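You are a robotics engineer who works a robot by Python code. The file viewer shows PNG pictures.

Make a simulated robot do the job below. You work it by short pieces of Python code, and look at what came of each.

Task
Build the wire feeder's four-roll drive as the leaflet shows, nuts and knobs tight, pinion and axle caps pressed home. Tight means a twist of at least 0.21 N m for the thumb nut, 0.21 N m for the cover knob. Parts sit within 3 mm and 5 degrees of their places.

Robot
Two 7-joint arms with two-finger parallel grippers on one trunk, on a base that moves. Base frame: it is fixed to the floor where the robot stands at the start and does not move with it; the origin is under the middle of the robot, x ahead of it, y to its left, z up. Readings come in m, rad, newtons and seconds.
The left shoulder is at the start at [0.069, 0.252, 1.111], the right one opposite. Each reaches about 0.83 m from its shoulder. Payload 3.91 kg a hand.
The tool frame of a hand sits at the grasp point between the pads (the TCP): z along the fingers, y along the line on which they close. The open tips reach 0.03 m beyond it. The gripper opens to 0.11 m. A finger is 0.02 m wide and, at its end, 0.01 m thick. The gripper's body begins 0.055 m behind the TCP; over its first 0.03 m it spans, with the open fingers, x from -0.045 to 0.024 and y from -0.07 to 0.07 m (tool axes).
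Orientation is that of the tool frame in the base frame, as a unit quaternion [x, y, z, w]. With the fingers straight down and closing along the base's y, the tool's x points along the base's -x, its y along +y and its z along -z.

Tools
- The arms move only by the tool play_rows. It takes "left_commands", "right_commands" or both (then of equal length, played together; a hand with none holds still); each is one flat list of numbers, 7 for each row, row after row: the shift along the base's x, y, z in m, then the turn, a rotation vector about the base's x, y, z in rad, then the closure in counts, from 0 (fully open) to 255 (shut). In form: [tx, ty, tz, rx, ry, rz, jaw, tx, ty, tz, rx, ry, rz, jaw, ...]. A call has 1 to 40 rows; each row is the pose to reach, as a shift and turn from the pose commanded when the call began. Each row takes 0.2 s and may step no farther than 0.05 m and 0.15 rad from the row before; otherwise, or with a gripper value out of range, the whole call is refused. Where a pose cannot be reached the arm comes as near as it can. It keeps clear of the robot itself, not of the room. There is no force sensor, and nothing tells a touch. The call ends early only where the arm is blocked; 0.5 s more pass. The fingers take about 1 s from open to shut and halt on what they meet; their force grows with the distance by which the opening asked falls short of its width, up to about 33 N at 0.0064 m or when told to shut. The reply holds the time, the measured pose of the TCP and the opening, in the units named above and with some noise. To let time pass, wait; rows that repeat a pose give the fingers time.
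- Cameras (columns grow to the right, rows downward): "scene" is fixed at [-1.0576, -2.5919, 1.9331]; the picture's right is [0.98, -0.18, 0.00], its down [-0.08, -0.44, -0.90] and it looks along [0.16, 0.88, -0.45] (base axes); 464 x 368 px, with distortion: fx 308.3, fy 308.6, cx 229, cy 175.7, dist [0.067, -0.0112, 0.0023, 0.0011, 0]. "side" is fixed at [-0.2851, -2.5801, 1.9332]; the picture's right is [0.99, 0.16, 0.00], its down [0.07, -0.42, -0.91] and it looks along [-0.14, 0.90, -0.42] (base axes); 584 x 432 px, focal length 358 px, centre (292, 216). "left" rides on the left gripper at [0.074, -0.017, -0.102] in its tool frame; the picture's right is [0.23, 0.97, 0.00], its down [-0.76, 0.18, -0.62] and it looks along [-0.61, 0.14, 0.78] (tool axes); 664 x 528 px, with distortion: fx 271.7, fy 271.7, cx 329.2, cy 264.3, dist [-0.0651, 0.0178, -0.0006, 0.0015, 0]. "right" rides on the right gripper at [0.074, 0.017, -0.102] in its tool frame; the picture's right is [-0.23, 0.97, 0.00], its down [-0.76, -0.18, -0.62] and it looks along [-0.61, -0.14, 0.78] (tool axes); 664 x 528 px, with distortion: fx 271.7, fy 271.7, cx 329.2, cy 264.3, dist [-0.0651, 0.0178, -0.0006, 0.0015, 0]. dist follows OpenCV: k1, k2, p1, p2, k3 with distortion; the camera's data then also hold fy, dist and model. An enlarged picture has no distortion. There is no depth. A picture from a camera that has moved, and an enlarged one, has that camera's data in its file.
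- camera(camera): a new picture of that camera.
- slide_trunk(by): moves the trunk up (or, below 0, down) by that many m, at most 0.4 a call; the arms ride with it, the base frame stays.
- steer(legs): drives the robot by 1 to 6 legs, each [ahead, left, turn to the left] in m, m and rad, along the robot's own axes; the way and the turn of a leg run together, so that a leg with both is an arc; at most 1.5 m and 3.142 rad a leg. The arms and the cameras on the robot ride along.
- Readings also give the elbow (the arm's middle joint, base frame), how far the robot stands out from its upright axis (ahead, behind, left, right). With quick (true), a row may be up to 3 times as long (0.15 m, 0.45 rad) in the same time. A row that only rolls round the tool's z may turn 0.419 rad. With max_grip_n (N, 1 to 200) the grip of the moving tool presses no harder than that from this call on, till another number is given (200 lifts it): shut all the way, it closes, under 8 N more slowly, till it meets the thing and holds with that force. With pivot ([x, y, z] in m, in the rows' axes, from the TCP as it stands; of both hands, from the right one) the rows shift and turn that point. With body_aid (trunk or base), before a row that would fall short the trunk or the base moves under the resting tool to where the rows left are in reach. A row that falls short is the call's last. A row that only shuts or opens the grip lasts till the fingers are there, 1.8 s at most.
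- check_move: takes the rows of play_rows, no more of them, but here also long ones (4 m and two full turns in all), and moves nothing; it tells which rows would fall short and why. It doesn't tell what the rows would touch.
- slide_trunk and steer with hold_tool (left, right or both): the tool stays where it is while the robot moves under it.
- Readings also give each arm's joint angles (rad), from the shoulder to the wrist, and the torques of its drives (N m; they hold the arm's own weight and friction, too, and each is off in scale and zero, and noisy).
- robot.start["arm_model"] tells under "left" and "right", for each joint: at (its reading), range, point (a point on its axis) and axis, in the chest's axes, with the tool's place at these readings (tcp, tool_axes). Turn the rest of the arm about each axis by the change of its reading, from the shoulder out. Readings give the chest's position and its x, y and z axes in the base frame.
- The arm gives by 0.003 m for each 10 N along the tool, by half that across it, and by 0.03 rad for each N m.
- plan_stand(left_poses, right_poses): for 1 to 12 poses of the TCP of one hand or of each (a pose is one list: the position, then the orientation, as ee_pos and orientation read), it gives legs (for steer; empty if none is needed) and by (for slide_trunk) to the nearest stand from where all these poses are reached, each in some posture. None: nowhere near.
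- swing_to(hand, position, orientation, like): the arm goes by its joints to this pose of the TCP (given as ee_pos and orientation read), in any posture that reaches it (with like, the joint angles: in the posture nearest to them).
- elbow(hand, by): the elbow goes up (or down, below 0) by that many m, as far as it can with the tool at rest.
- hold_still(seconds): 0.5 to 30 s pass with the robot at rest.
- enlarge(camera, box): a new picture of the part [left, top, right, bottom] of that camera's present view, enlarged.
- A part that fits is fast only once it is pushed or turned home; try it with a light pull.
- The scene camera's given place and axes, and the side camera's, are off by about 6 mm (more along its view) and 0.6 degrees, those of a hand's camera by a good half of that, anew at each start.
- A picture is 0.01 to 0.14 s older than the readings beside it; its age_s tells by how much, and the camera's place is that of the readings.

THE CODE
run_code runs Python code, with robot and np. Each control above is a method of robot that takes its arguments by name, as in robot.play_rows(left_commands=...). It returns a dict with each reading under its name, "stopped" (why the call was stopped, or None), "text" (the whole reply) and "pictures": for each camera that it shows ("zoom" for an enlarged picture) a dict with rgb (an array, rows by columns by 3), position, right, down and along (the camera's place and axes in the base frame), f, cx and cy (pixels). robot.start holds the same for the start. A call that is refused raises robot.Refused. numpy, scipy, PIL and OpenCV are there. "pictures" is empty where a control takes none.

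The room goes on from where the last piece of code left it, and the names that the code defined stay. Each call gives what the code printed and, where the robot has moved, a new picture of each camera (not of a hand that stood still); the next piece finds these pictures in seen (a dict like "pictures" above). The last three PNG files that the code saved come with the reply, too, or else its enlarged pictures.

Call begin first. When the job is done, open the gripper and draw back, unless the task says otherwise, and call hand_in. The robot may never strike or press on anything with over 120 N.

Request:
begin()

```text
The code runs in /workdir/runs/start0.
clock: 0.0
left_ee_pos: [0.425, -0.0796, 1.1877]
left_orientation: [0.0, 1.0, 0.0, 0.0]
left_finger_gap: 0.1102
left_joint angles: [2.557, -0.063, -1.337, 1.25, -1.157, 1.89, -1.705]
left_joint torques: [14.21, 6.61, 8.53, 0.74, -0.03, -0.18, -0.07]
left_elbow: [0.359, 0.2008, 1.2682]
right_ee_pos: [0.2779, -0.3312, 1.2048]
right_orientation: [0.0, 1.0, -0.001, 0.0]
right_finger_gap: 0.1101
right_joint angles: [0.658, 2.098, 0.614, 2.135, -0.682, 1.829, -2.321]
right_joint torques: [4.34, 5.87, 4.13, -7.16, -0.09, 0.05, 0.01]
right_elbow: [0.067, -0.5296, 1.2954]
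trunk travel left (down, up): [-0.375, 0.139]
robot x, y, heading: [-0.0023, -0.0026, -0.003]
stands out: [0.472, 0.3, 0.31, 0.611]
chest position: [0.0515, -0.0004, 1.1203]
chest axes: [[0.8749, 0.0, -0.4843], [0.0, 1.0, 0.0], [0.4843, 0.0, 0.8749]]
at 0 s; pictures: scene, right, left, side
```

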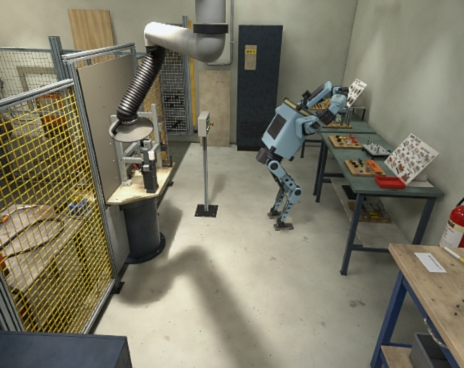

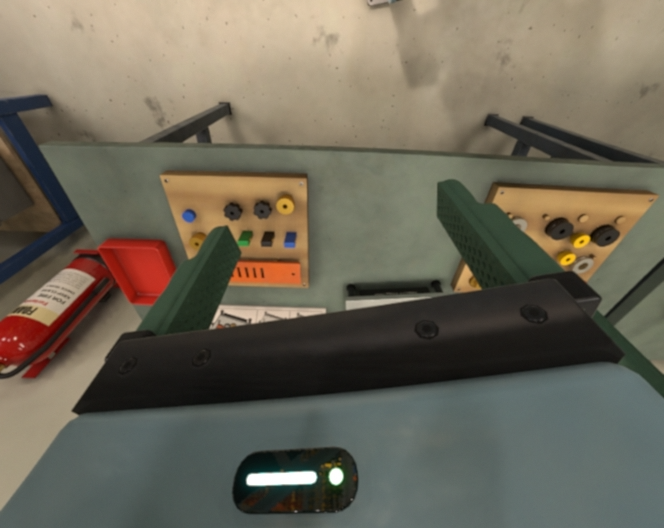

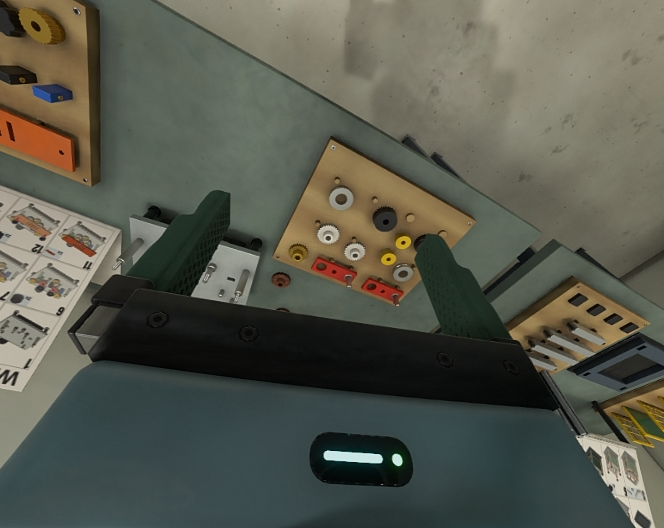

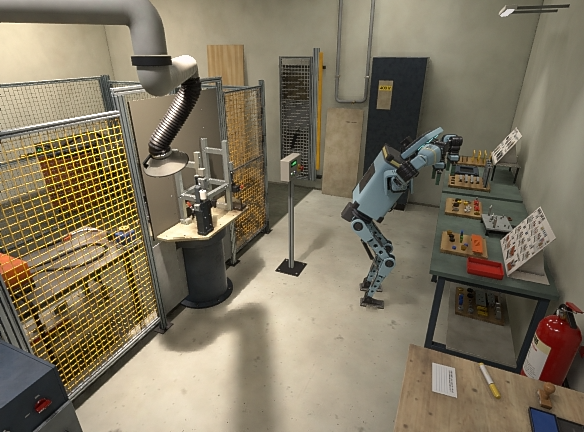

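```python
print(robot.start.keys())
print(robot.start['arm_model'])
for k,v in robot.start['pictures'].items():
    print(k,{a:(b if a!='rgb' else b.shape) for a,b in v.items()})
r=robot.enlarge(camera='side',box=[430,170,570,290])
r=robot.enlarge(camera='scene',box=[320,110,450,210])
print(r['text'])
```

```text
dict_keys(['stopped', 'text', 'clock', 'left_ee_pos', 'left_orientation', 'left_finger_gap', 'left_joint angles', 'left_joint torques', 'left_elbow', 'right_ee_pos', 'right_orientation', 'right_finger_gap', 'right_joint angles', 'right_joint torques', 'right_elbow', 'trunk travel left (down, up)', 'robot x, y, heading', 'stands out', 'chest position', 'chest axes', 'pictures', 'arm_model'])
{'left': {'at': [2.55621, -0.06213, -1.3371, 1.24896, -1.15785, 1.89019, -1.70519], 'range': [[-1.15192, 2.96706], [-0.40143, 2.56563], [-2.56563, 2.56563], [0.03491, 2.51327], [-2.86234, 2.86234], [-2.00713, 2.00713], [-3.00197, 3.00197]], 'point': [[0.02, 0.182, 0.0], [0.02, 0.252, 0.0], [0.0751, 0.2458, 0.0831], [0.1967, 0.2022, 0.2792], [0.2106, 0.1172, 0.3352], [0.2022, -0.0793, 0.4056], [0.2288, -0.0793, 0.3575]], 'axis': [[0.0, -1.0, 0.0], [-0.8335, 0.0, 0.5526], [-0.5515, 0.062, -0.8319], [0.8029, -0.2312, -0.5495], [0.0403, 0.9407, -0.3368], [0.867, 0.1346, 0.4797], [-0.4842, 0.0003, 0.875]], 'slides': [False, False, False, False, False, False, False], 'tcp': [0.2942, -0.0794, 0.2393], 'tool_axes': [[-0.875, -0.0006, -0.4842], [-0.0004, 1.0, -0.0005], [0.4842, -0.0003, -0.875]]}, 'right': {'at': [0.65834, 2.09736, 0.6147, 2.13506, -0.68277, 1.82963, -2.32094], 'range': [[-1.15192, 2.96706], [-0.40143, 2.56563], [-2.56563, 2.56563], [0.03491, 2.51327], [-2.86234, 2.86234], [-2.00713, 2.00713], [-3.00197, 3.00197]], 'point': [[0.02, -0.182, 0.0], [0.02, -0.252, 0.0],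 [-0.0107, -0.3383, 0.0397], [-0.0721, -0.531, 0.1591], [-0.0299, -0.4788, 0.2369], [0.0646, -0.331, 0.3504], [0.0913, -0.331, 0.3022]], 'axis': [[0.0, -1.0, 0.0], [-0.791, 0.0, -0.6118], [-0.3075, -0.8645, 0.3976], [-0.8883, 0.4106, 0.2058], [0.4527, 0.7072, 0.543], [-0.6403, 0.6817, -0.354], [0.484, 0.0002, -0.8751]], 'slides': [False, False, False, False, False, False, False], 'tcp': [0.1566, -0.331, 0.1841], 'tool_axes': [[-0.8751, -0.0001, -0.484], [-0.0002, 1.0, 0.0001], [0.484, 0.0002, -0.8751]]}}
scene {'position': array([-1.0576, -2.5919,  1.9331]), 'right': array([ 0.9841, -0.1774,  0.    ]), 'down': array([-0.079 , -0.4381, -0.8954]), 'along': array([ 0.1589,  0.8812, -0.4452]), 'f': 308.3, 'cx': 229.0, 'cy': 175.7, 'fy': 308.6, 'dist': array([ 0.067 , -0.0112,  0.0023,  0.0011,  0.    ]), 'model': 'radial', 'age_s': 0.029, 'rgb': (368, 464, 3)}
right {'position': array([ 0.2037, -0.313 ,  1.3068]), 'right': array([2.270e-01, 9.739e-01, 4.000e-04]), 'down': array([ 0.7617, -0.1778,  0.6231]), 'along': array([ 0.6069, -0.1412, -0.7821]), 'f': 271.7, 'cx': 329.2, 'cy': 264.3, 'fy': 271.7, 'dist': array([-0.0651,  0.0178, -0.0006,  0.0015,  0.    ]), 'model': 'radial', 'age_s': 0.033, 'rgb': (528, 664, 3)}
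left {'position': array([ 0.3499, -0.0974,  1.2881]), 'right': array([-2.283e-01,  9.736e-01, -2.000e-04]), 'down': array([0.7618, 0.1787, 0.6226]), 'along': array([ 0.6063,  0.142 , -0.7825]), 'f': 271.7, 'cx': 329.2, 'cy': 264.3, 'fy': 271.7, 'dist': array([-0.0651,  0.0178, -0.0006,  0.0015,  0.    ]), 'model': 'radial', 'age_s': 0.021, 'rgb': (528, 664, 3)}
side {'position': array([-0.2851, -2.5801,  1.9332]), 'right': array([0.9874, 0.1581, 0.    ]), 'down': array([ 0.0667, -0.4167, -0.9066]), 'along': array([-0.1433,  0.8952, -0.422 ]), 'f': 358.1, 'cx': 292.0, 'cy': 216.0, 'age_s': 0.024, 'rgb': (432, 584, 3)}
3.74 times; it has an f, cx and cy of its own
at 0 s; pictures: 002_zoom.png, 003_zoom.png
```

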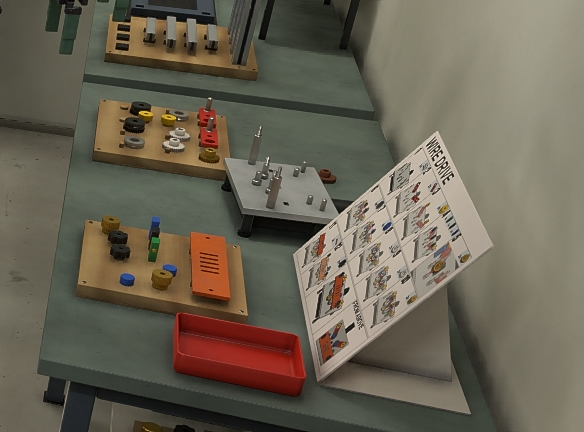

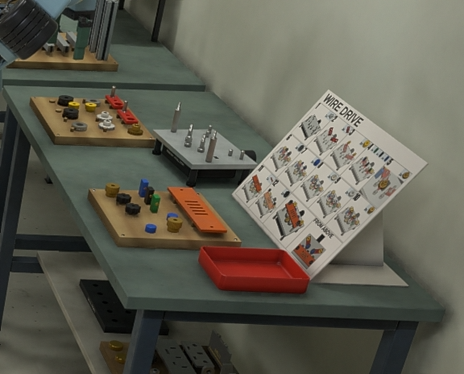

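```python
import cv2, time
from PIL import Image
from scipy.spatial.transform import Rotation as Rot
np.set_printoptions(precision=4,suppress=True,linewidth=160)
def K_of(p): return np.array([[p['f'],0,p['cx']],[0,p.get('fy',p['f']),p['cy']],[0,0,1.]])
def D_of(p): return np.array(p['dist'],float) if p.get('dist') is not None else np.zeros(5)
def Rc(p): return np.array([p['right'],p['down'],p['along']],float).T
def ray(p,uv):
    n=cv2.undistortPointsIter(np.array([[uv]],float),K_of(p),D_of(p),None,None,(3,50,1e-9))[0,0]
    d=Rc(p)@np.array([n[0],n[1],1]);return np.array(p['position'],float),d/np.linalg.norm(d)
def onz(p,uv,z):
    o,d=ray(p,uv);return o+d*(z-o[2])/d[2]
def proj(p,X):
    X=np.atleast_2d(np.array(X,float));Xc=(X-p['position'])@Rc(p)
    uv,_=cv2.projectPoints(Xc,np.zeros(3),np.zeros(3),K_of(p),D_of(p));return uv[:,0]
def tri(obs):
    A=np.zeros((3,3));b=np.zeros(3);rs=[]
    for p,uv in obs:
        o,d=ray(p,uv);M=np.eye(3)-np.outer(d,d);A+=M;b+=M@o;rs.append((o,M))
    X=np.linalg.solve(A,b);return X,[round(float(np.linalg.norm(M@(X-o))),4) for o,M in rs]
P0=robot.start['pictures']
print('bench corner',tri([(P0['right'],(41,143)),(P0['side'],(430,273))]))
print('tray R corner',tri([(P0['right'],(161,175)),(P0['side'],(440,252))]))
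print('tray L corner',tri([(P0['right'],(495,184)),(P0['left'],(331,137))]))
print('yellow',tri([(P0['right'],(285,204)),(P0['left'],(42,22))]))
print('white',tri([(P0['right'],(559,227)),(P0['left'],(385,217))]))
for a,b in [((540,206),(410,134)),((555,240),(439,153)),((507,276),(407,187)),((501,241),(385,163))]:
    print(tri([(P0['side'],a),(P0['scene'],b)]))
```

```text
bench corner (array([ 0.1999, -0.8344,  0.8221]), [0.0012, 0.0012])
tray R corner (array([ 0.2935, -0.6364,  0.8484]), [0.0042, 0.0042])
tray L corner (array([ 0.4462, -0.0711,  0.8553]), [0.0016, 0.0016])
yellow (array([ 0.3921, -0.4359,  0.8745]), [0.0008, 0.0008])
white (array([0.541 , 0.0431, 0.887 ]), [0.0007, 0.0007])
(array([ 0.8825, -0.3775,  1.0722]), [0.0012, 0.0012])
(array([ 0.7606, -0.8226,  1.0789]), [0.0076, 0.0076])
(array([ 0.6058, -0.8017,  0.8214]), [0.0024, 0.0024])
(array([ 0.7196, -0.3799,  0.819 ]), [0.0001, 0.0001])
at 0 s; pictures: none, as the robot has not moved
```

```python
S=dict(robot.start)
CMD={h:[np.array(S[h+'_ee_pos'],float),Rot.from_quat([0,1,0,0])] for h in('left','right')}
JAW={'left':0,'right':0}
def upd(r):
    for k,v in r.items():
        if k!='pictures': S[k]=v
    return r
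def meas(h): return np.array(S[h+'_ee_pos'],float),Rot.from_quat(S[h+'_orientation'])
def resync(h): CMD[h]=list(meas(h))
DOWN=Rot.from_quat([0,1,0,0])
def ori(yaw=0,pitch=0,roll=0):
    # yaw about z (deg); pitch>0: fingers point forward
    return Rot.from_euler('z',yaw,degrees=True)*Rot.from_euler('y',-pitch,degrees=True)*Rot.from_euler('x',roll,degrees=True)*DOWN
def status(h):
    p,R=meas(h);e=(R*CMD[h][1].inv()).as_rotvec()
    return f"{h} p={p} err_mm={np.round((p-CMD[h][0])*1000,1)} rerr={np.round(np.degrees(e),1)} gap={S[h+'_finger_gap']} q={np.round(S[h+'_joint angles'],2)}"
def mkrows(h,wps,step,rstep):
    p0,R0=CMD[h];p,R,j=p0,R0,JAW[h];rows=[]
    for (p1,R1,j1) in wps:
        p1=p if p1 is None else np.array(p1,float);R1=R if R1 is None else R1;j1=j if j1 is None else j1
        rv=(R1*R.inv()).as_rotvec()
        n=max(1,int(np.ceil(max(np.linalg.norm(p1-p)/step,np.linalg.norm(rv)/rstep)-1e-9)))
        for i in range(1,n+1):
            rows.append((p+(p1-p)*i/n,Rot.from_rotvec(rv*i/n)*R,j1))
        p,R,j=p1,R1,j1
    return rows
def flat(h,rows):
    p0,R0=CMD[h];out=[]
    for p,R,j in rows: out+=list(map(float,p-p0))+list(map(float,(R*R0.inv()).as_rotvec()))+[float(j)]
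    return out
LAST={}
def path(h,wps,step=0.03,rstep=0.12,v=True,**kw):
    rows=mkrows(h,wps,step,rstep)
    while rows:
        # keep each call below ~170 deg of turn
        n=0
        while n<min(40,len(rows)) and (n==0 or (rows[n][1]*CMD[h][1].inv()).magnitude()<2.9): n+=1
        ch,rows=rows[:n],rows[n:]
        r=upd(robot.play_rows(**{h+'_commands':flat(h,ch)},**kw));LAST['r']=r
        CMD[h]=[ch[-1][0],ch[-1][1]];JAW[h]=ch[-1][2]
        if r['stopped']:
            print('STOPPED:',r['stopped']);print(status(h));resync(h);return r
    if v: print(status(h))
    return r
def go(h,p=None,R=None,j=None,**kw): return path(h,[(p,R,j)],**kw)
def rel(h,d,**kw): return go(h,CMD[h][0]+np.array(d,float),**kw)
def chk(h,wps,step=0.05,rstep=0.15):
    rows=mkrows(h,wps,step,rstep)
    if len(rows)>40: rows=mkrows(h,wps,step*3,rstep*3)
    return robot.check_move(**{h+'_commands':flat(h,rows)})['text']
def cam(c): 
    r=robot.camera(camera=c);upd(r);return r['pictures'][c]
def zoom(c,box):
    r=robot.enlarge(camera=c,box=[int(b) for b in box]);return r['pictures']['zoom']
def save(a,name): Image.fromarray(np.ascontiguousarray(a)).save(name)
print(chk('right',[([0.55,-0.55,1.13],ori(-15,38),0)]))
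```

```text
every row is in reach
at 0 s; pictures: scene, side
```

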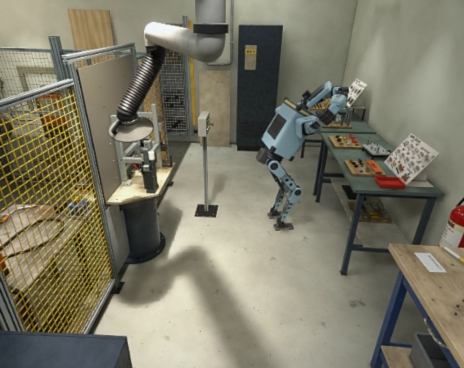

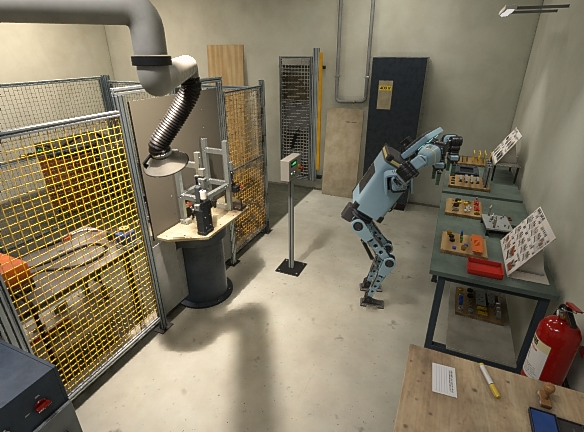

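```python
go('right',[0.55,-0.55,1.15],ori(-10,38),0)
print(LAST['r']['text'])
```

```text
right p=[ 0.5514 -0.5514  1.1497] err_mm=[ 1.4 -1.4 -0.3] rerr=[-0.1  0.2  0.1] gap=0.1101 q=[ 0.22  1.96  0.49  1.56 -1.43  1.12 -2.76]
clock: 2.9
left_ee_pos: [0.4251, -0.0796, 1.1876]
left_orientation: [0.0, 1.0, 0.0, 0.0]
left_finger_gap: 0.1102
left_joint angles: [2.557, -0.063, -1.337, 1.25, -1.157, 1.89, -1.705]
left_joint torques: [14.19, 6.49, 8.57, 0.7, 0.01, -0.19, -0.09]
left_elbow: [0.359, 0.2008, 1.2682]
right_ee_pos: [0.5514, -0.5514, 1.1497]
right_orientation: [0.081, 0.943, -0.029, 0.323]
right_finger_gap: 0.1101
right_joint angles: [0.215, 1.96, 0.494, 1.557, -1.429, 1.122, -2.765]
right_joint torques: [9.43, 8.84, 6.98, -3.66, -0.35, -0.54, 0.03]
right_elbow: [0.1342, -0.553, 1.2363]
right joints allow a turn about the tool's z of: [6.283, -0.175]
trunk travel left (down, up): [-0.375, 0.139]
robot x, y, heading: [-0.0023, -0.0026, -0.003]
stands out: [0.587, 0.299, 0.31, 0.623]
chest position: [0.0516, -0.0004, 1.1203]
chest axes: [[0.8749, 0.0, -0.4844], [0.0, 1.0, 0.0], [0.4844, 0.0, 0.8749]]
at 3 s; pictures: scene, right, side
```

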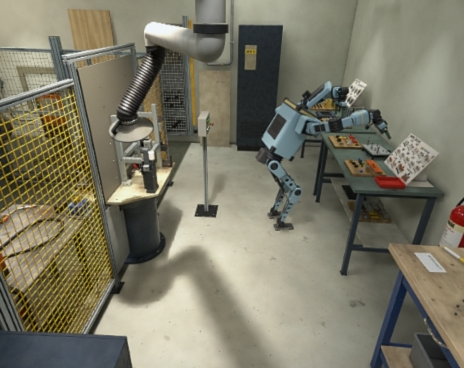

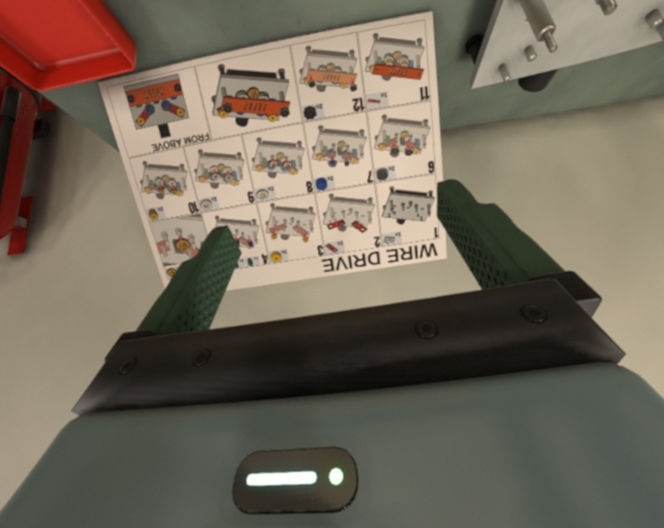

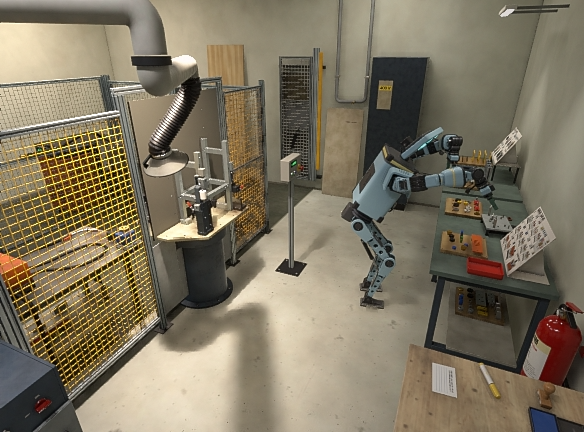

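```python
pl0=seen['right']
go('right',[0.57,-0.58,1.16],ori(-10,46),0)
pl1=cam('right')
z=zoom('right',[110,0,480,290])
print({a:(b if a!='rgb' else b.shape) for a,b in z.items()})
save(z['rgb'][::-1,::-1],'a.png')
```

```text
right p=[ 0.5708 -0.5815  1.1605] err_mm=[ 0.8 -1.5  0.5] rerr=[-0.2  0.   0.2] gap=0.1101 q=[ 0.19  1.93  0.5   1.5  -1.48  0.99 -2.82]
{'position': array([ 0.4492, -0.5421,  1.1776]), 'right': array([0.3209, 0.9337, 0.1588]), 'down': array([ 0.0505, -0.1842,  0.9816]), 'along': array([ 0.9458, -0.3071, -0.1063]), 'f': 459.1, 'cx': 395.7, 'cy': 476.5, 'age_s': 0.034, 'rgb': (524, 664, 3)}
at 4 s; pictures: scene, right, side, a.png
```

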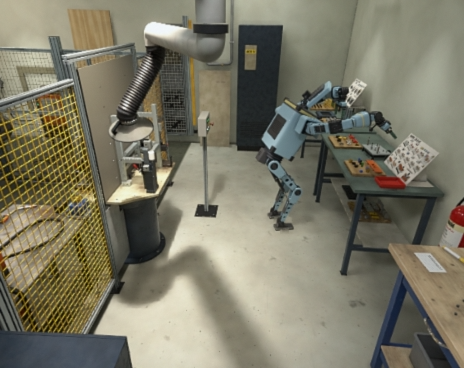

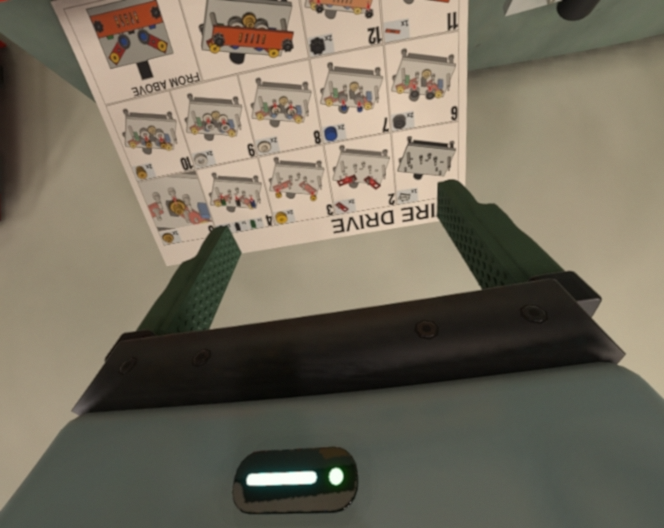

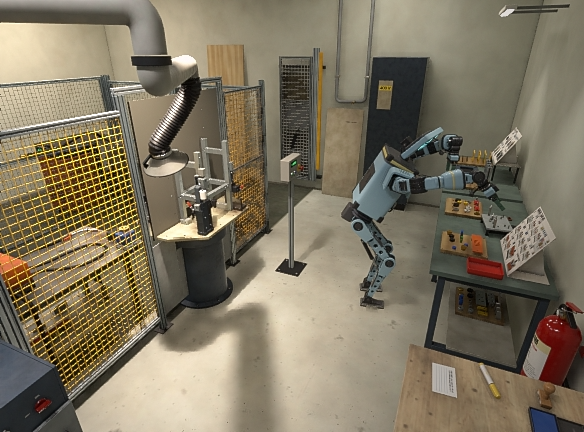

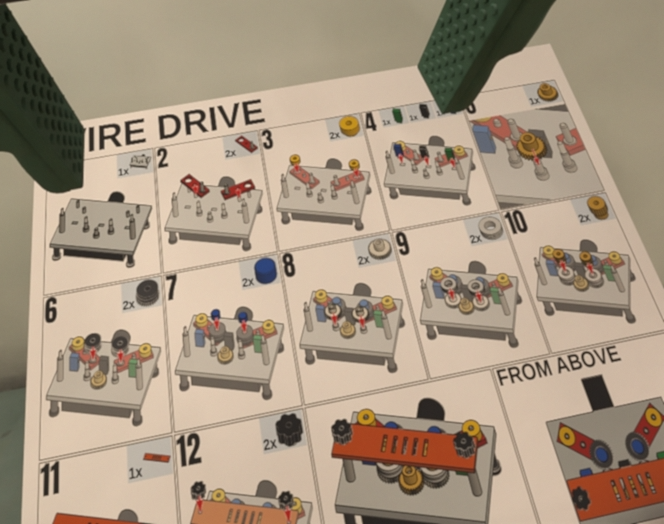

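```python
# leaflet corners
BL,e1=tri([(pl0,(432,12)),(P0['side'],(501,241))]);BR,e2=tri([(pl0,(98,82)),(P0['side'],(507,276))]);TL,e3=tri([(pl0,(447,259)),(P0['side'],(540,206))]);TR,e4=tri([(pl1,(165,264)),(P0['side'],(555,240))])
print(BL,BR,TL,TR,e1,e2,e3,e4)
def warp(p,O,U,V,w,h,interp=cv2.INTER_CUBIC):
    a,b=np.meshgrid((np.arange(w)+.5)/w,(np.arange(h)+.5)/h)
    X=O+a.reshape(-1,1)*U+b.reshape(-1,1)*V
    Xc=(X-p['position'])@Rc(p);x=Xc[:,0]/Xc[:,2];y=Xc[:,1]/Xc[:,2]
    k1,k2,p1,p2,k3=D_of(p);r2=x*x+y*y;f=1+k1*r2+k2*r2*r2+k3*r2**3
    xd=x*f+2*p1*x*y+p2*(r2+2*x*x);yd=y*f+p1*(r2+2*y*y)+2*p2*x*y
    u=(xd*p['f']+p['cx']).reshape(h,w).astype('f4');v=(yd*p.get('fy',p['f'])+p['cy']).reshape(h,w).astype('f4')
    return cv2.remap(np.ascontiguousarray(p['rgb']),u,v,interp)
def zplane(c,O,U,V,w,h,base=None):
    p=base or cam(c);uv=proj(p,[O,O+U,O+V,O+U+V])
    lo=np.clip(uv.min(0)-2,0,[663,527]);hi=np.clip(uv.max(0)+3,1,[664,528])
    z=zoom(c,[lo[0],lo[1],hi[0],hi[1]]);return warp(z,O,U,V,w,h),z
LU=((TR-TL)+(BR-BL))/2;LV=((BL-TL)+(BR-TR))/2;LO=(TL+TR+BL+BR)/4-LU/2-LV/2
print(np.linalg.norm(LU),np.linalg.norm(LV))
save(warp(pl0,LO,LU,LV,1100,760),'a.png')
def panel(c,a0,b0,a1,b1,w=900,base=None):
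    h=int(w*(b1-b0)*np.linalg.norm(LV)/((a1-a0)*np.linalg.norm(LU)))
    return zplane(c,LO+a0*LU+b0*LV,(a1-a0)*LU,(b1-b0)*LV,w,h,base)[0]
save(panel('right',0,.1,.22,.43,base=pl1),'b.png')
save(panel('right',.2,.1,.42,.43,base=pl1),'c.png')
```

```text
[ 0.6961 -0.4335  0.847 ] [ 0.5885 -0.8358  0.8456] [ 0.8311 -0.474   1.1105] [ 0.7308 -0.8771  1.0986] [0.0012, 0.0012] [0.0004, 0.0004] [0.0007, 0.0007] [0.0015, 0.0015]
0.4159203289529826 0.2959474421338429
at 4 s; pictures: a.png, b.png, c.png
```

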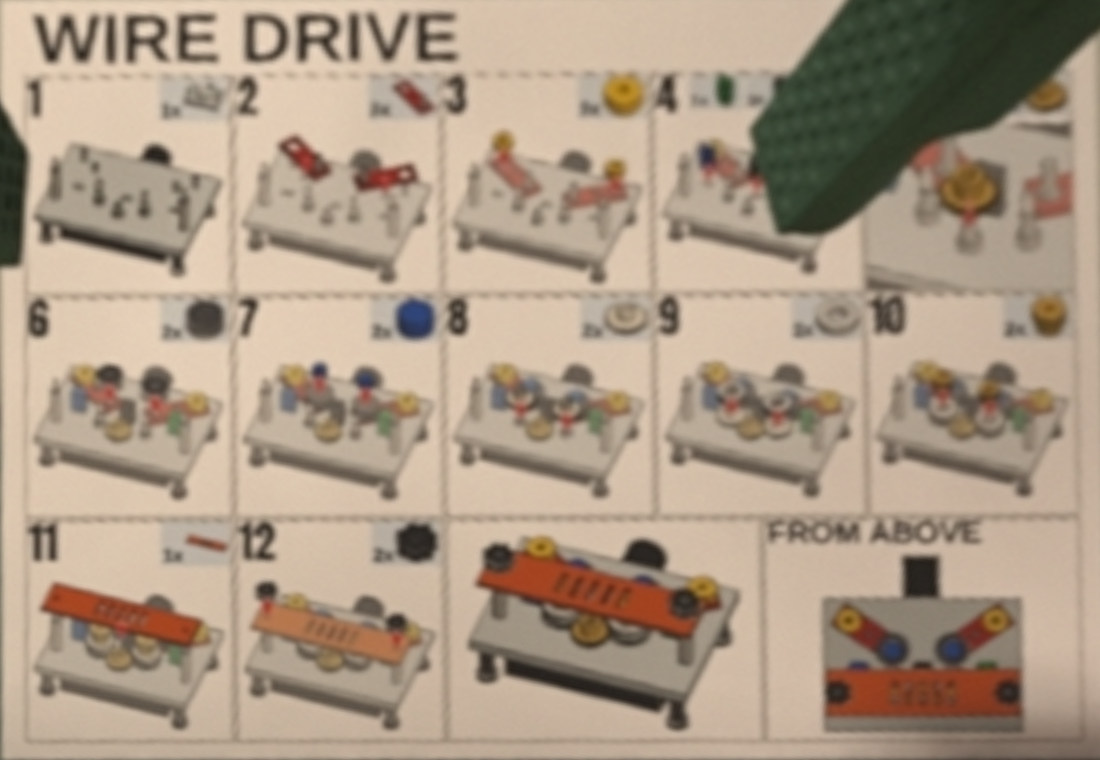

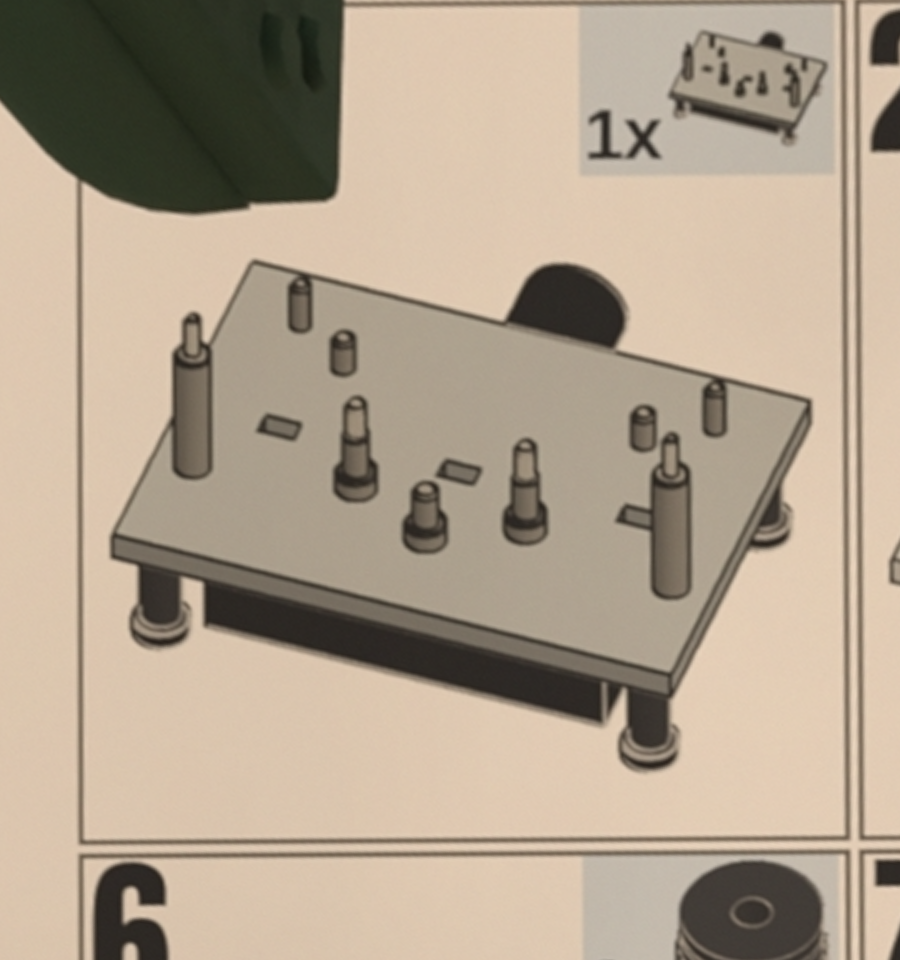

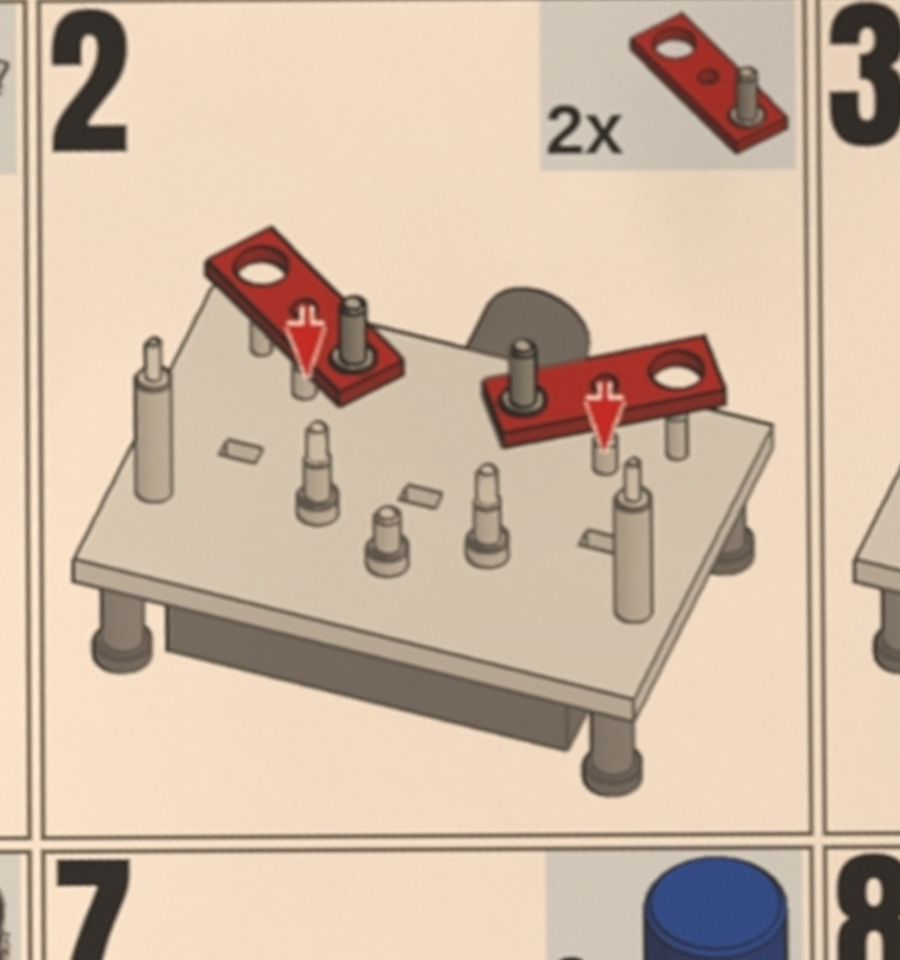

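```python
go('right',[0.60,-0.68,1.17],ori(-10,48),0)
pl2=cam('right')
save(panel('right',.39,.08,.61,.40,base=pl2),'a.png')
save(panel('right',.58,.08,.80,.40,base=pl2),'b.png')
save(panel('right',.77,.08,1.0,.40,base=pl2),'c.png')
```

```text
right p=[ 0.5848 -0.6324  1.1664] err_mm=[-15.2  47.6  -3.6] rerr=[0.1 1.1 0.2] gap=0.1101 q=[-0.18  1.88  0.98  1.26 -1.52  1.08 -3.02]
at 5 s; pictures: scene, right, side, a.png, b.png, c.png
```

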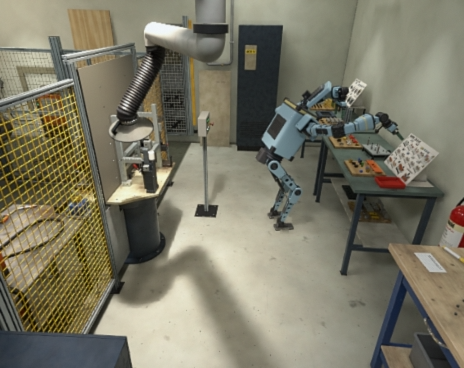

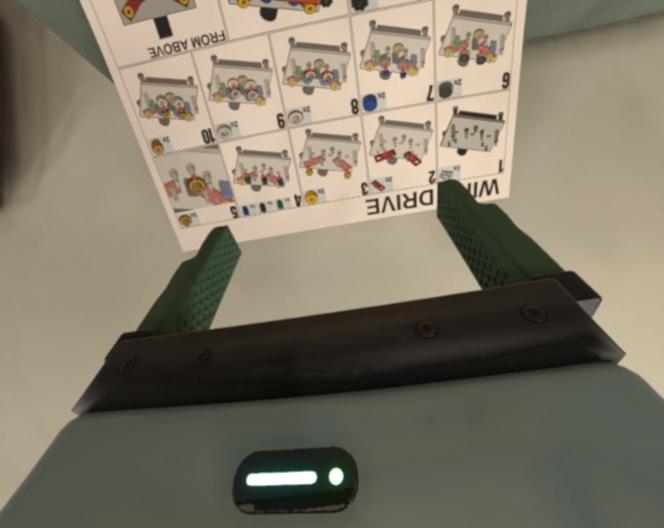

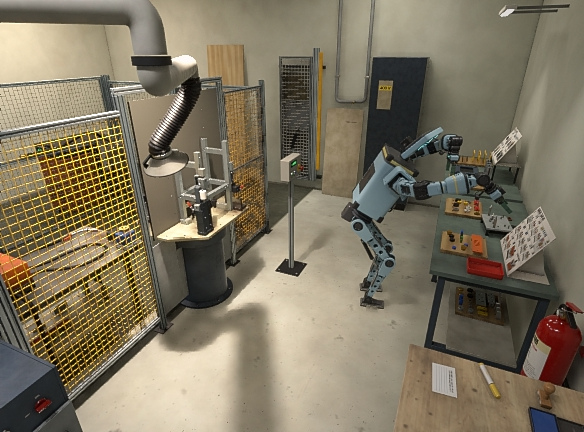

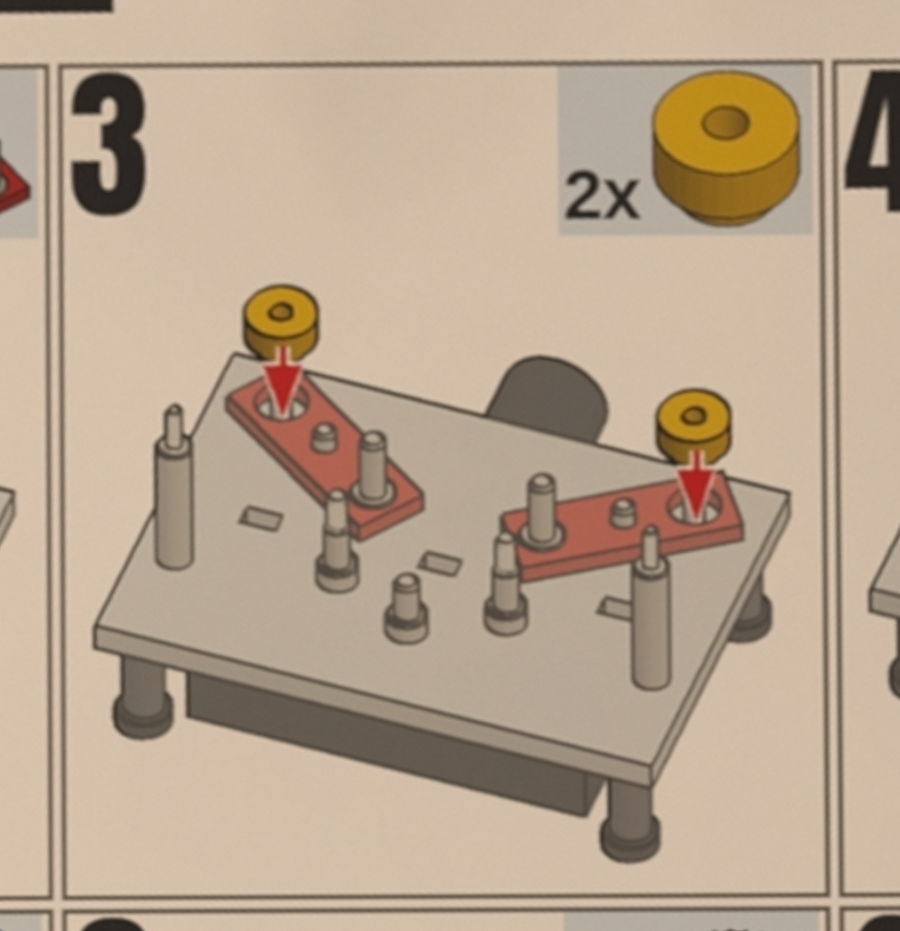

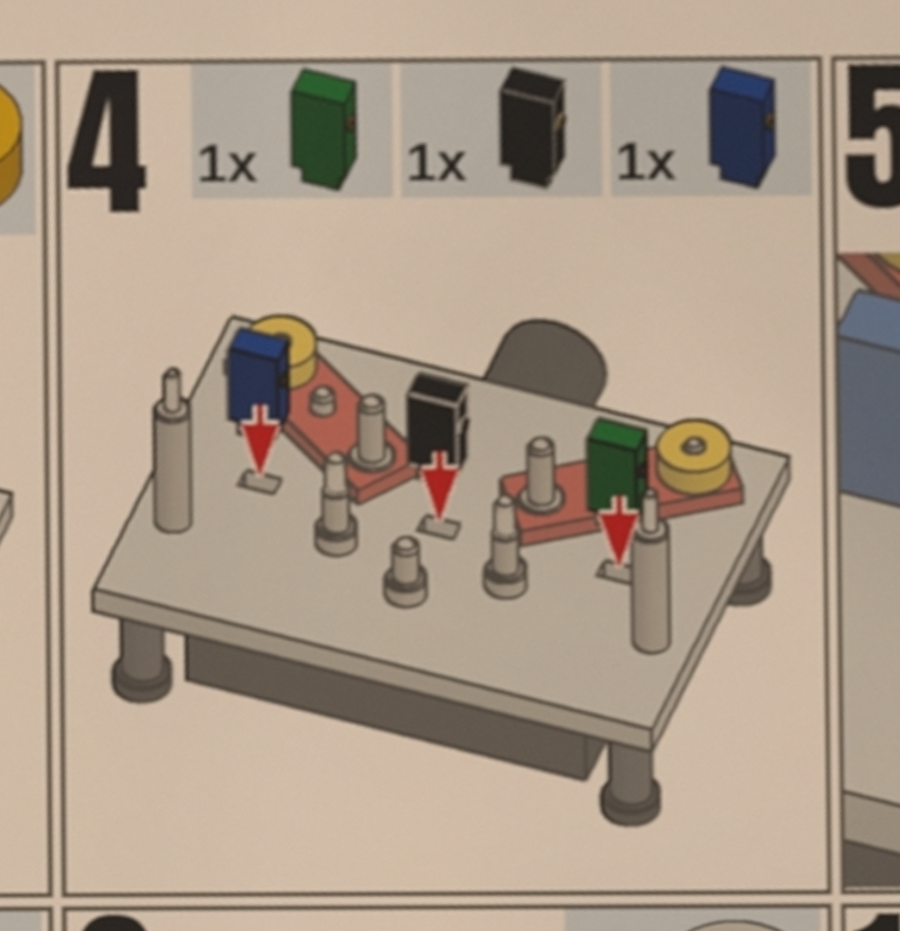

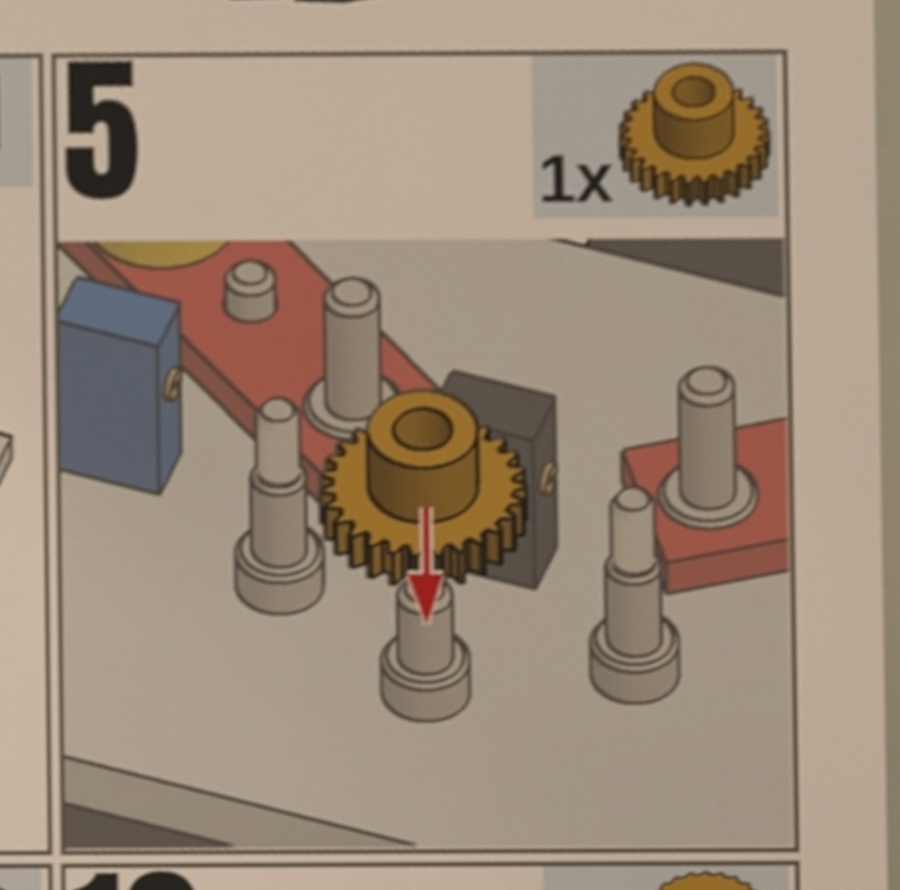

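```python
print(LAST['r']['text'], LAST['r'].keys())
resync('right')
save(panel('right',0.01,.38,.23,.69,base=pl2),'a.png')
save(panel('right',.2,.38,.42,.69,base=pl2),'b.png')
save(panel('right',.39,.38,.61,.69,base=pl2),'c.png')
```

```text
clock: 5.1
left_ee_pos: [0.4247, -0.0794, 1.188]
left_orientation: [0.0, 1.0, 0.0, 0.0]
left_finger_gap: 0.1102
left_joint angles: [2.557, -0.063, -1.337, 1.248, -1.157, 1.89, -1.705]
left_joint torques: [13.78, 6.37, 8.38, 0.93, -0.08, -0.25, -0.07]
left_elbow: [0.359, 0.2008, 1.2682]
right_ee_pos: [0.5848, -0.6324, 1.1664]
right_orientation: [0.078, 0.914, -0.035, 0.396]
right_finger_gap: 0.1101
right_joint angles: [-0.183, 1.876, 0.977, 1.258, -1.517, 1.077, -3.021]
right_joint torques: [10.29, 8.59, 6.71, -0.85, -0.23, -0.72, 0.03]
right_elbow: [0.1598, -0.5613, 1.1936]
right hand out of reach, approached as far as the arm can: row 3 (row 3: joint 7 at its end (1 is at the shoulder); short by 0.024 m and 0.0 rad)
right joints allow a turn about the tool's z of: [5.934, 0.0]
trunk travel left (down, up): [-0.375, 0.139]
robot x, y, heading: [-0.0023, -0.0026, -0.003]
stands out: [0.624, 0.3, 0.31, 0.703]
chest position: [0.0513, -0.0002, 1.12]
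chest axes: [[0.8748, -0.0001, -0.4845], [0.0001, 1.0, -0.0001], [0.4845, 0.0001, 0.8748]] dict_keys(['stopped', 'text', 'clock', 'left_ee_pos', 'left_orientation', 'left_finger_gap', 'left_joint angles', 'left_joint torques', 'left_elbow', 'right_ee_pos', 'right_orientation', 'right_finger_gap', 'right_joint angles', 'right_joint torques', 'right_elbow', 'right hand out of reach, approached as far as the arm can', "right joints allow a turn about the tool's z of", 'trunk travel left (down, up)', 'robot x, y, heading', 'stands out', 'chest position', 'chest axes', 'pictures'])
at 5 s; pictures: a.png, b.png, c.png
```

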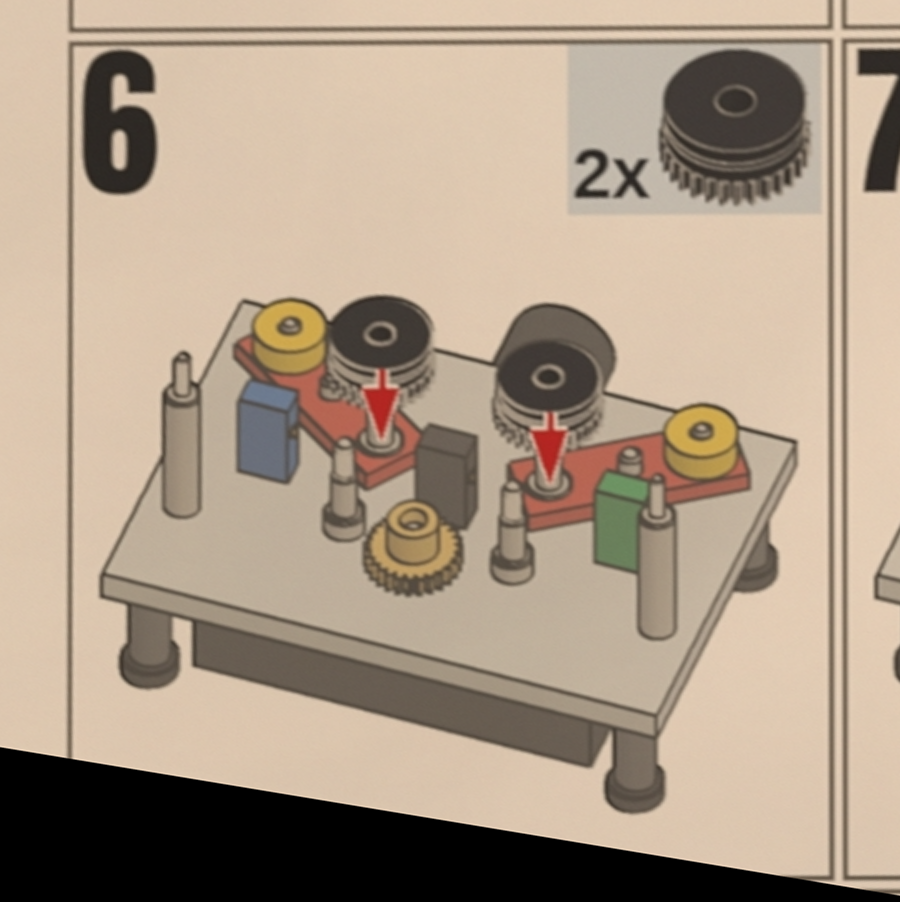

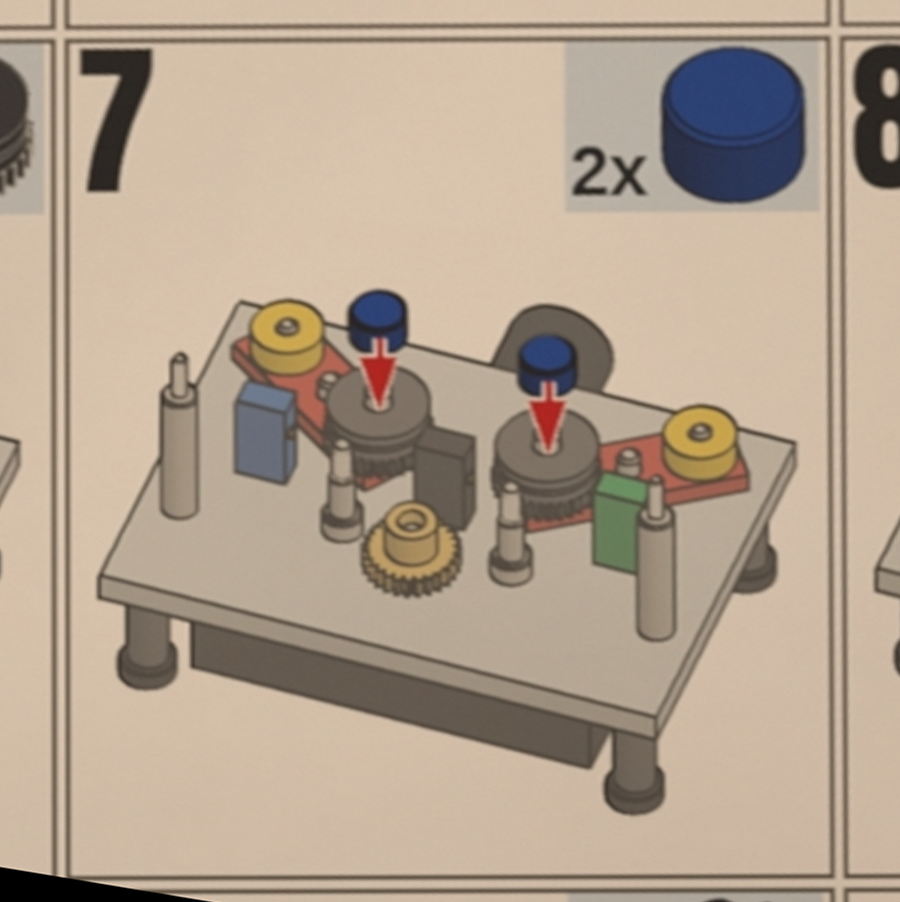

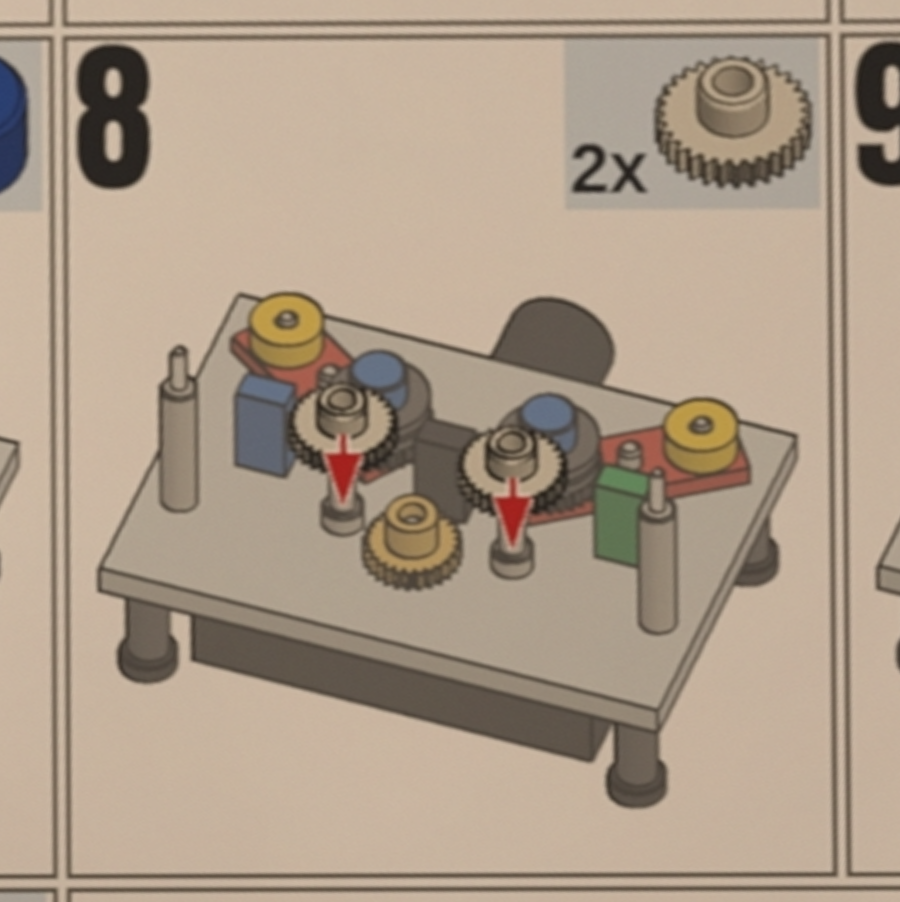

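```python
save(panel('right',.58,.38,.80,.69,base=pl2),'a.png')
save(panel('right',.77,.38,1.0,.69,base=pl2),'b.png')
```

```text
at 5 s; pictures: a.png, b.png
```

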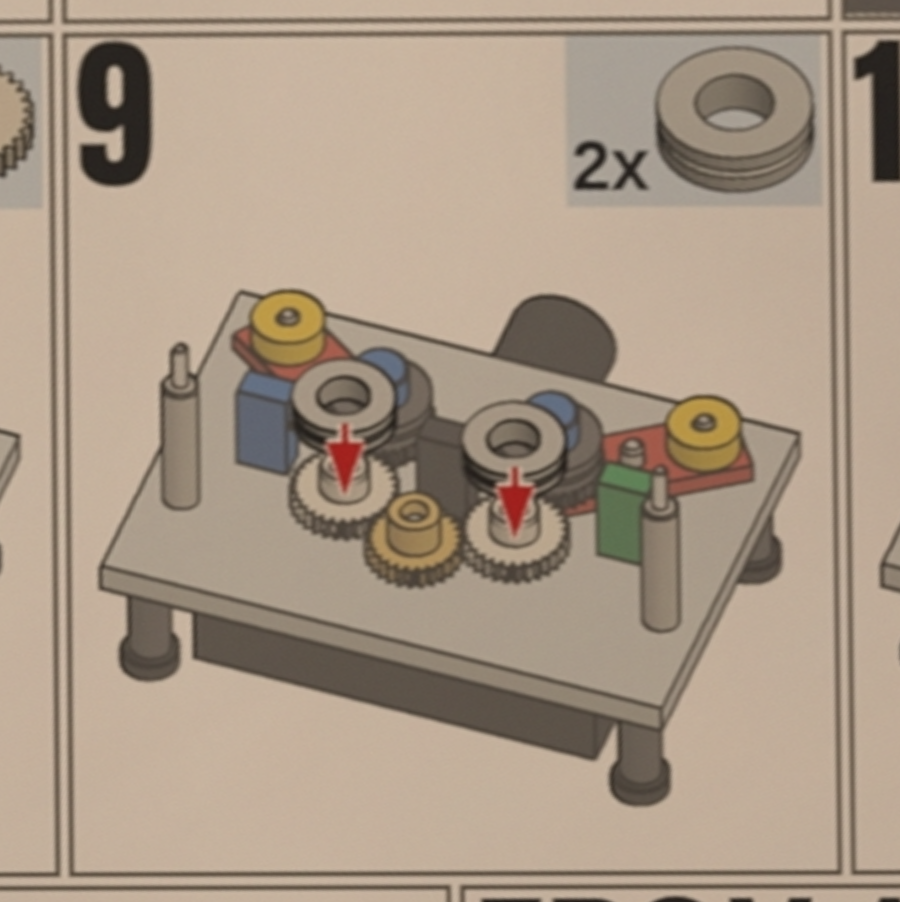

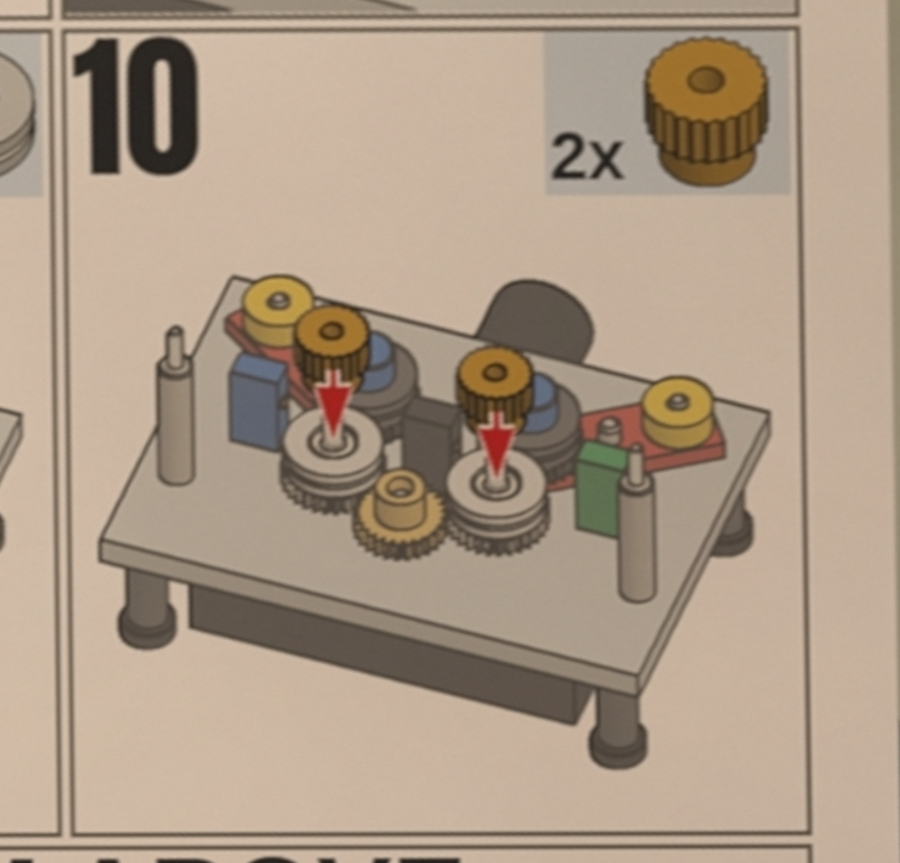

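```python
class Halt(Exception): pass
def trouble(r):
    t=[f"{k}: {v}" for k,v in r.items() if ('out of reach' in k or 'block' in k or 'short' in k)]
    if r['stopped']: t.append('stopped: '+str(r['stopped']))
    return t
def path(h,wps,step=0.03,rstep=0.12,v=True,soft=False,**kw):
    rows=mkrows(h,wps,step,rstep)
    while rows:
        n=0
        while n<min(40,len(rows)) and (n==0 or (rows[n][1]*CMD[h][1].inv()).magnitude()<2.9): n+=1
        ch,rows=rows[:n],rows[n:]
        r=upd(robot.play_rows(**{h+'_commands':flat(h,ch)},**kw));LAST['r']=r
        CMD[h]=[ch[-1][0],ch[-1][1]];JAW[h]=ch[-1][2]
        t=trouble(r)
        if t:
            print('TROUBLE',t);print(status(h));resync(h)
            if soft: return r
            raise Halt(str(t))
    if v: print(status(h))
    return r
go('right',[0.57,-0.60,1.12],ori(-15,32),0)
pl3=cam('right')
save(np.hstack([panel('right',0.01,.67,.23,.99,w=800,base=pl3),panel('right',.2,.67,.42,.99,w=800,base=pl3)]),'a.png')
save(panel('right',.39,.67,.71,.99,w=1100,base=pl3),'b.png')
save(panel('right',.68,.67,1.0,.99,w=1100,base=pl3),'c.png')
```

```text
right p=[ 0.5696 -0.6011  1.1184] err_mm=[-0.4 -1.1 -1.6] rerr=[-0.3 -0.2 -0.7] gap=0.1101 q=[-0.19  1.94  0.9   1.32 -1.51  1.25 -2.82]
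at 6 s; pictures: scene, right, side, a.png, b.png, c.png
```

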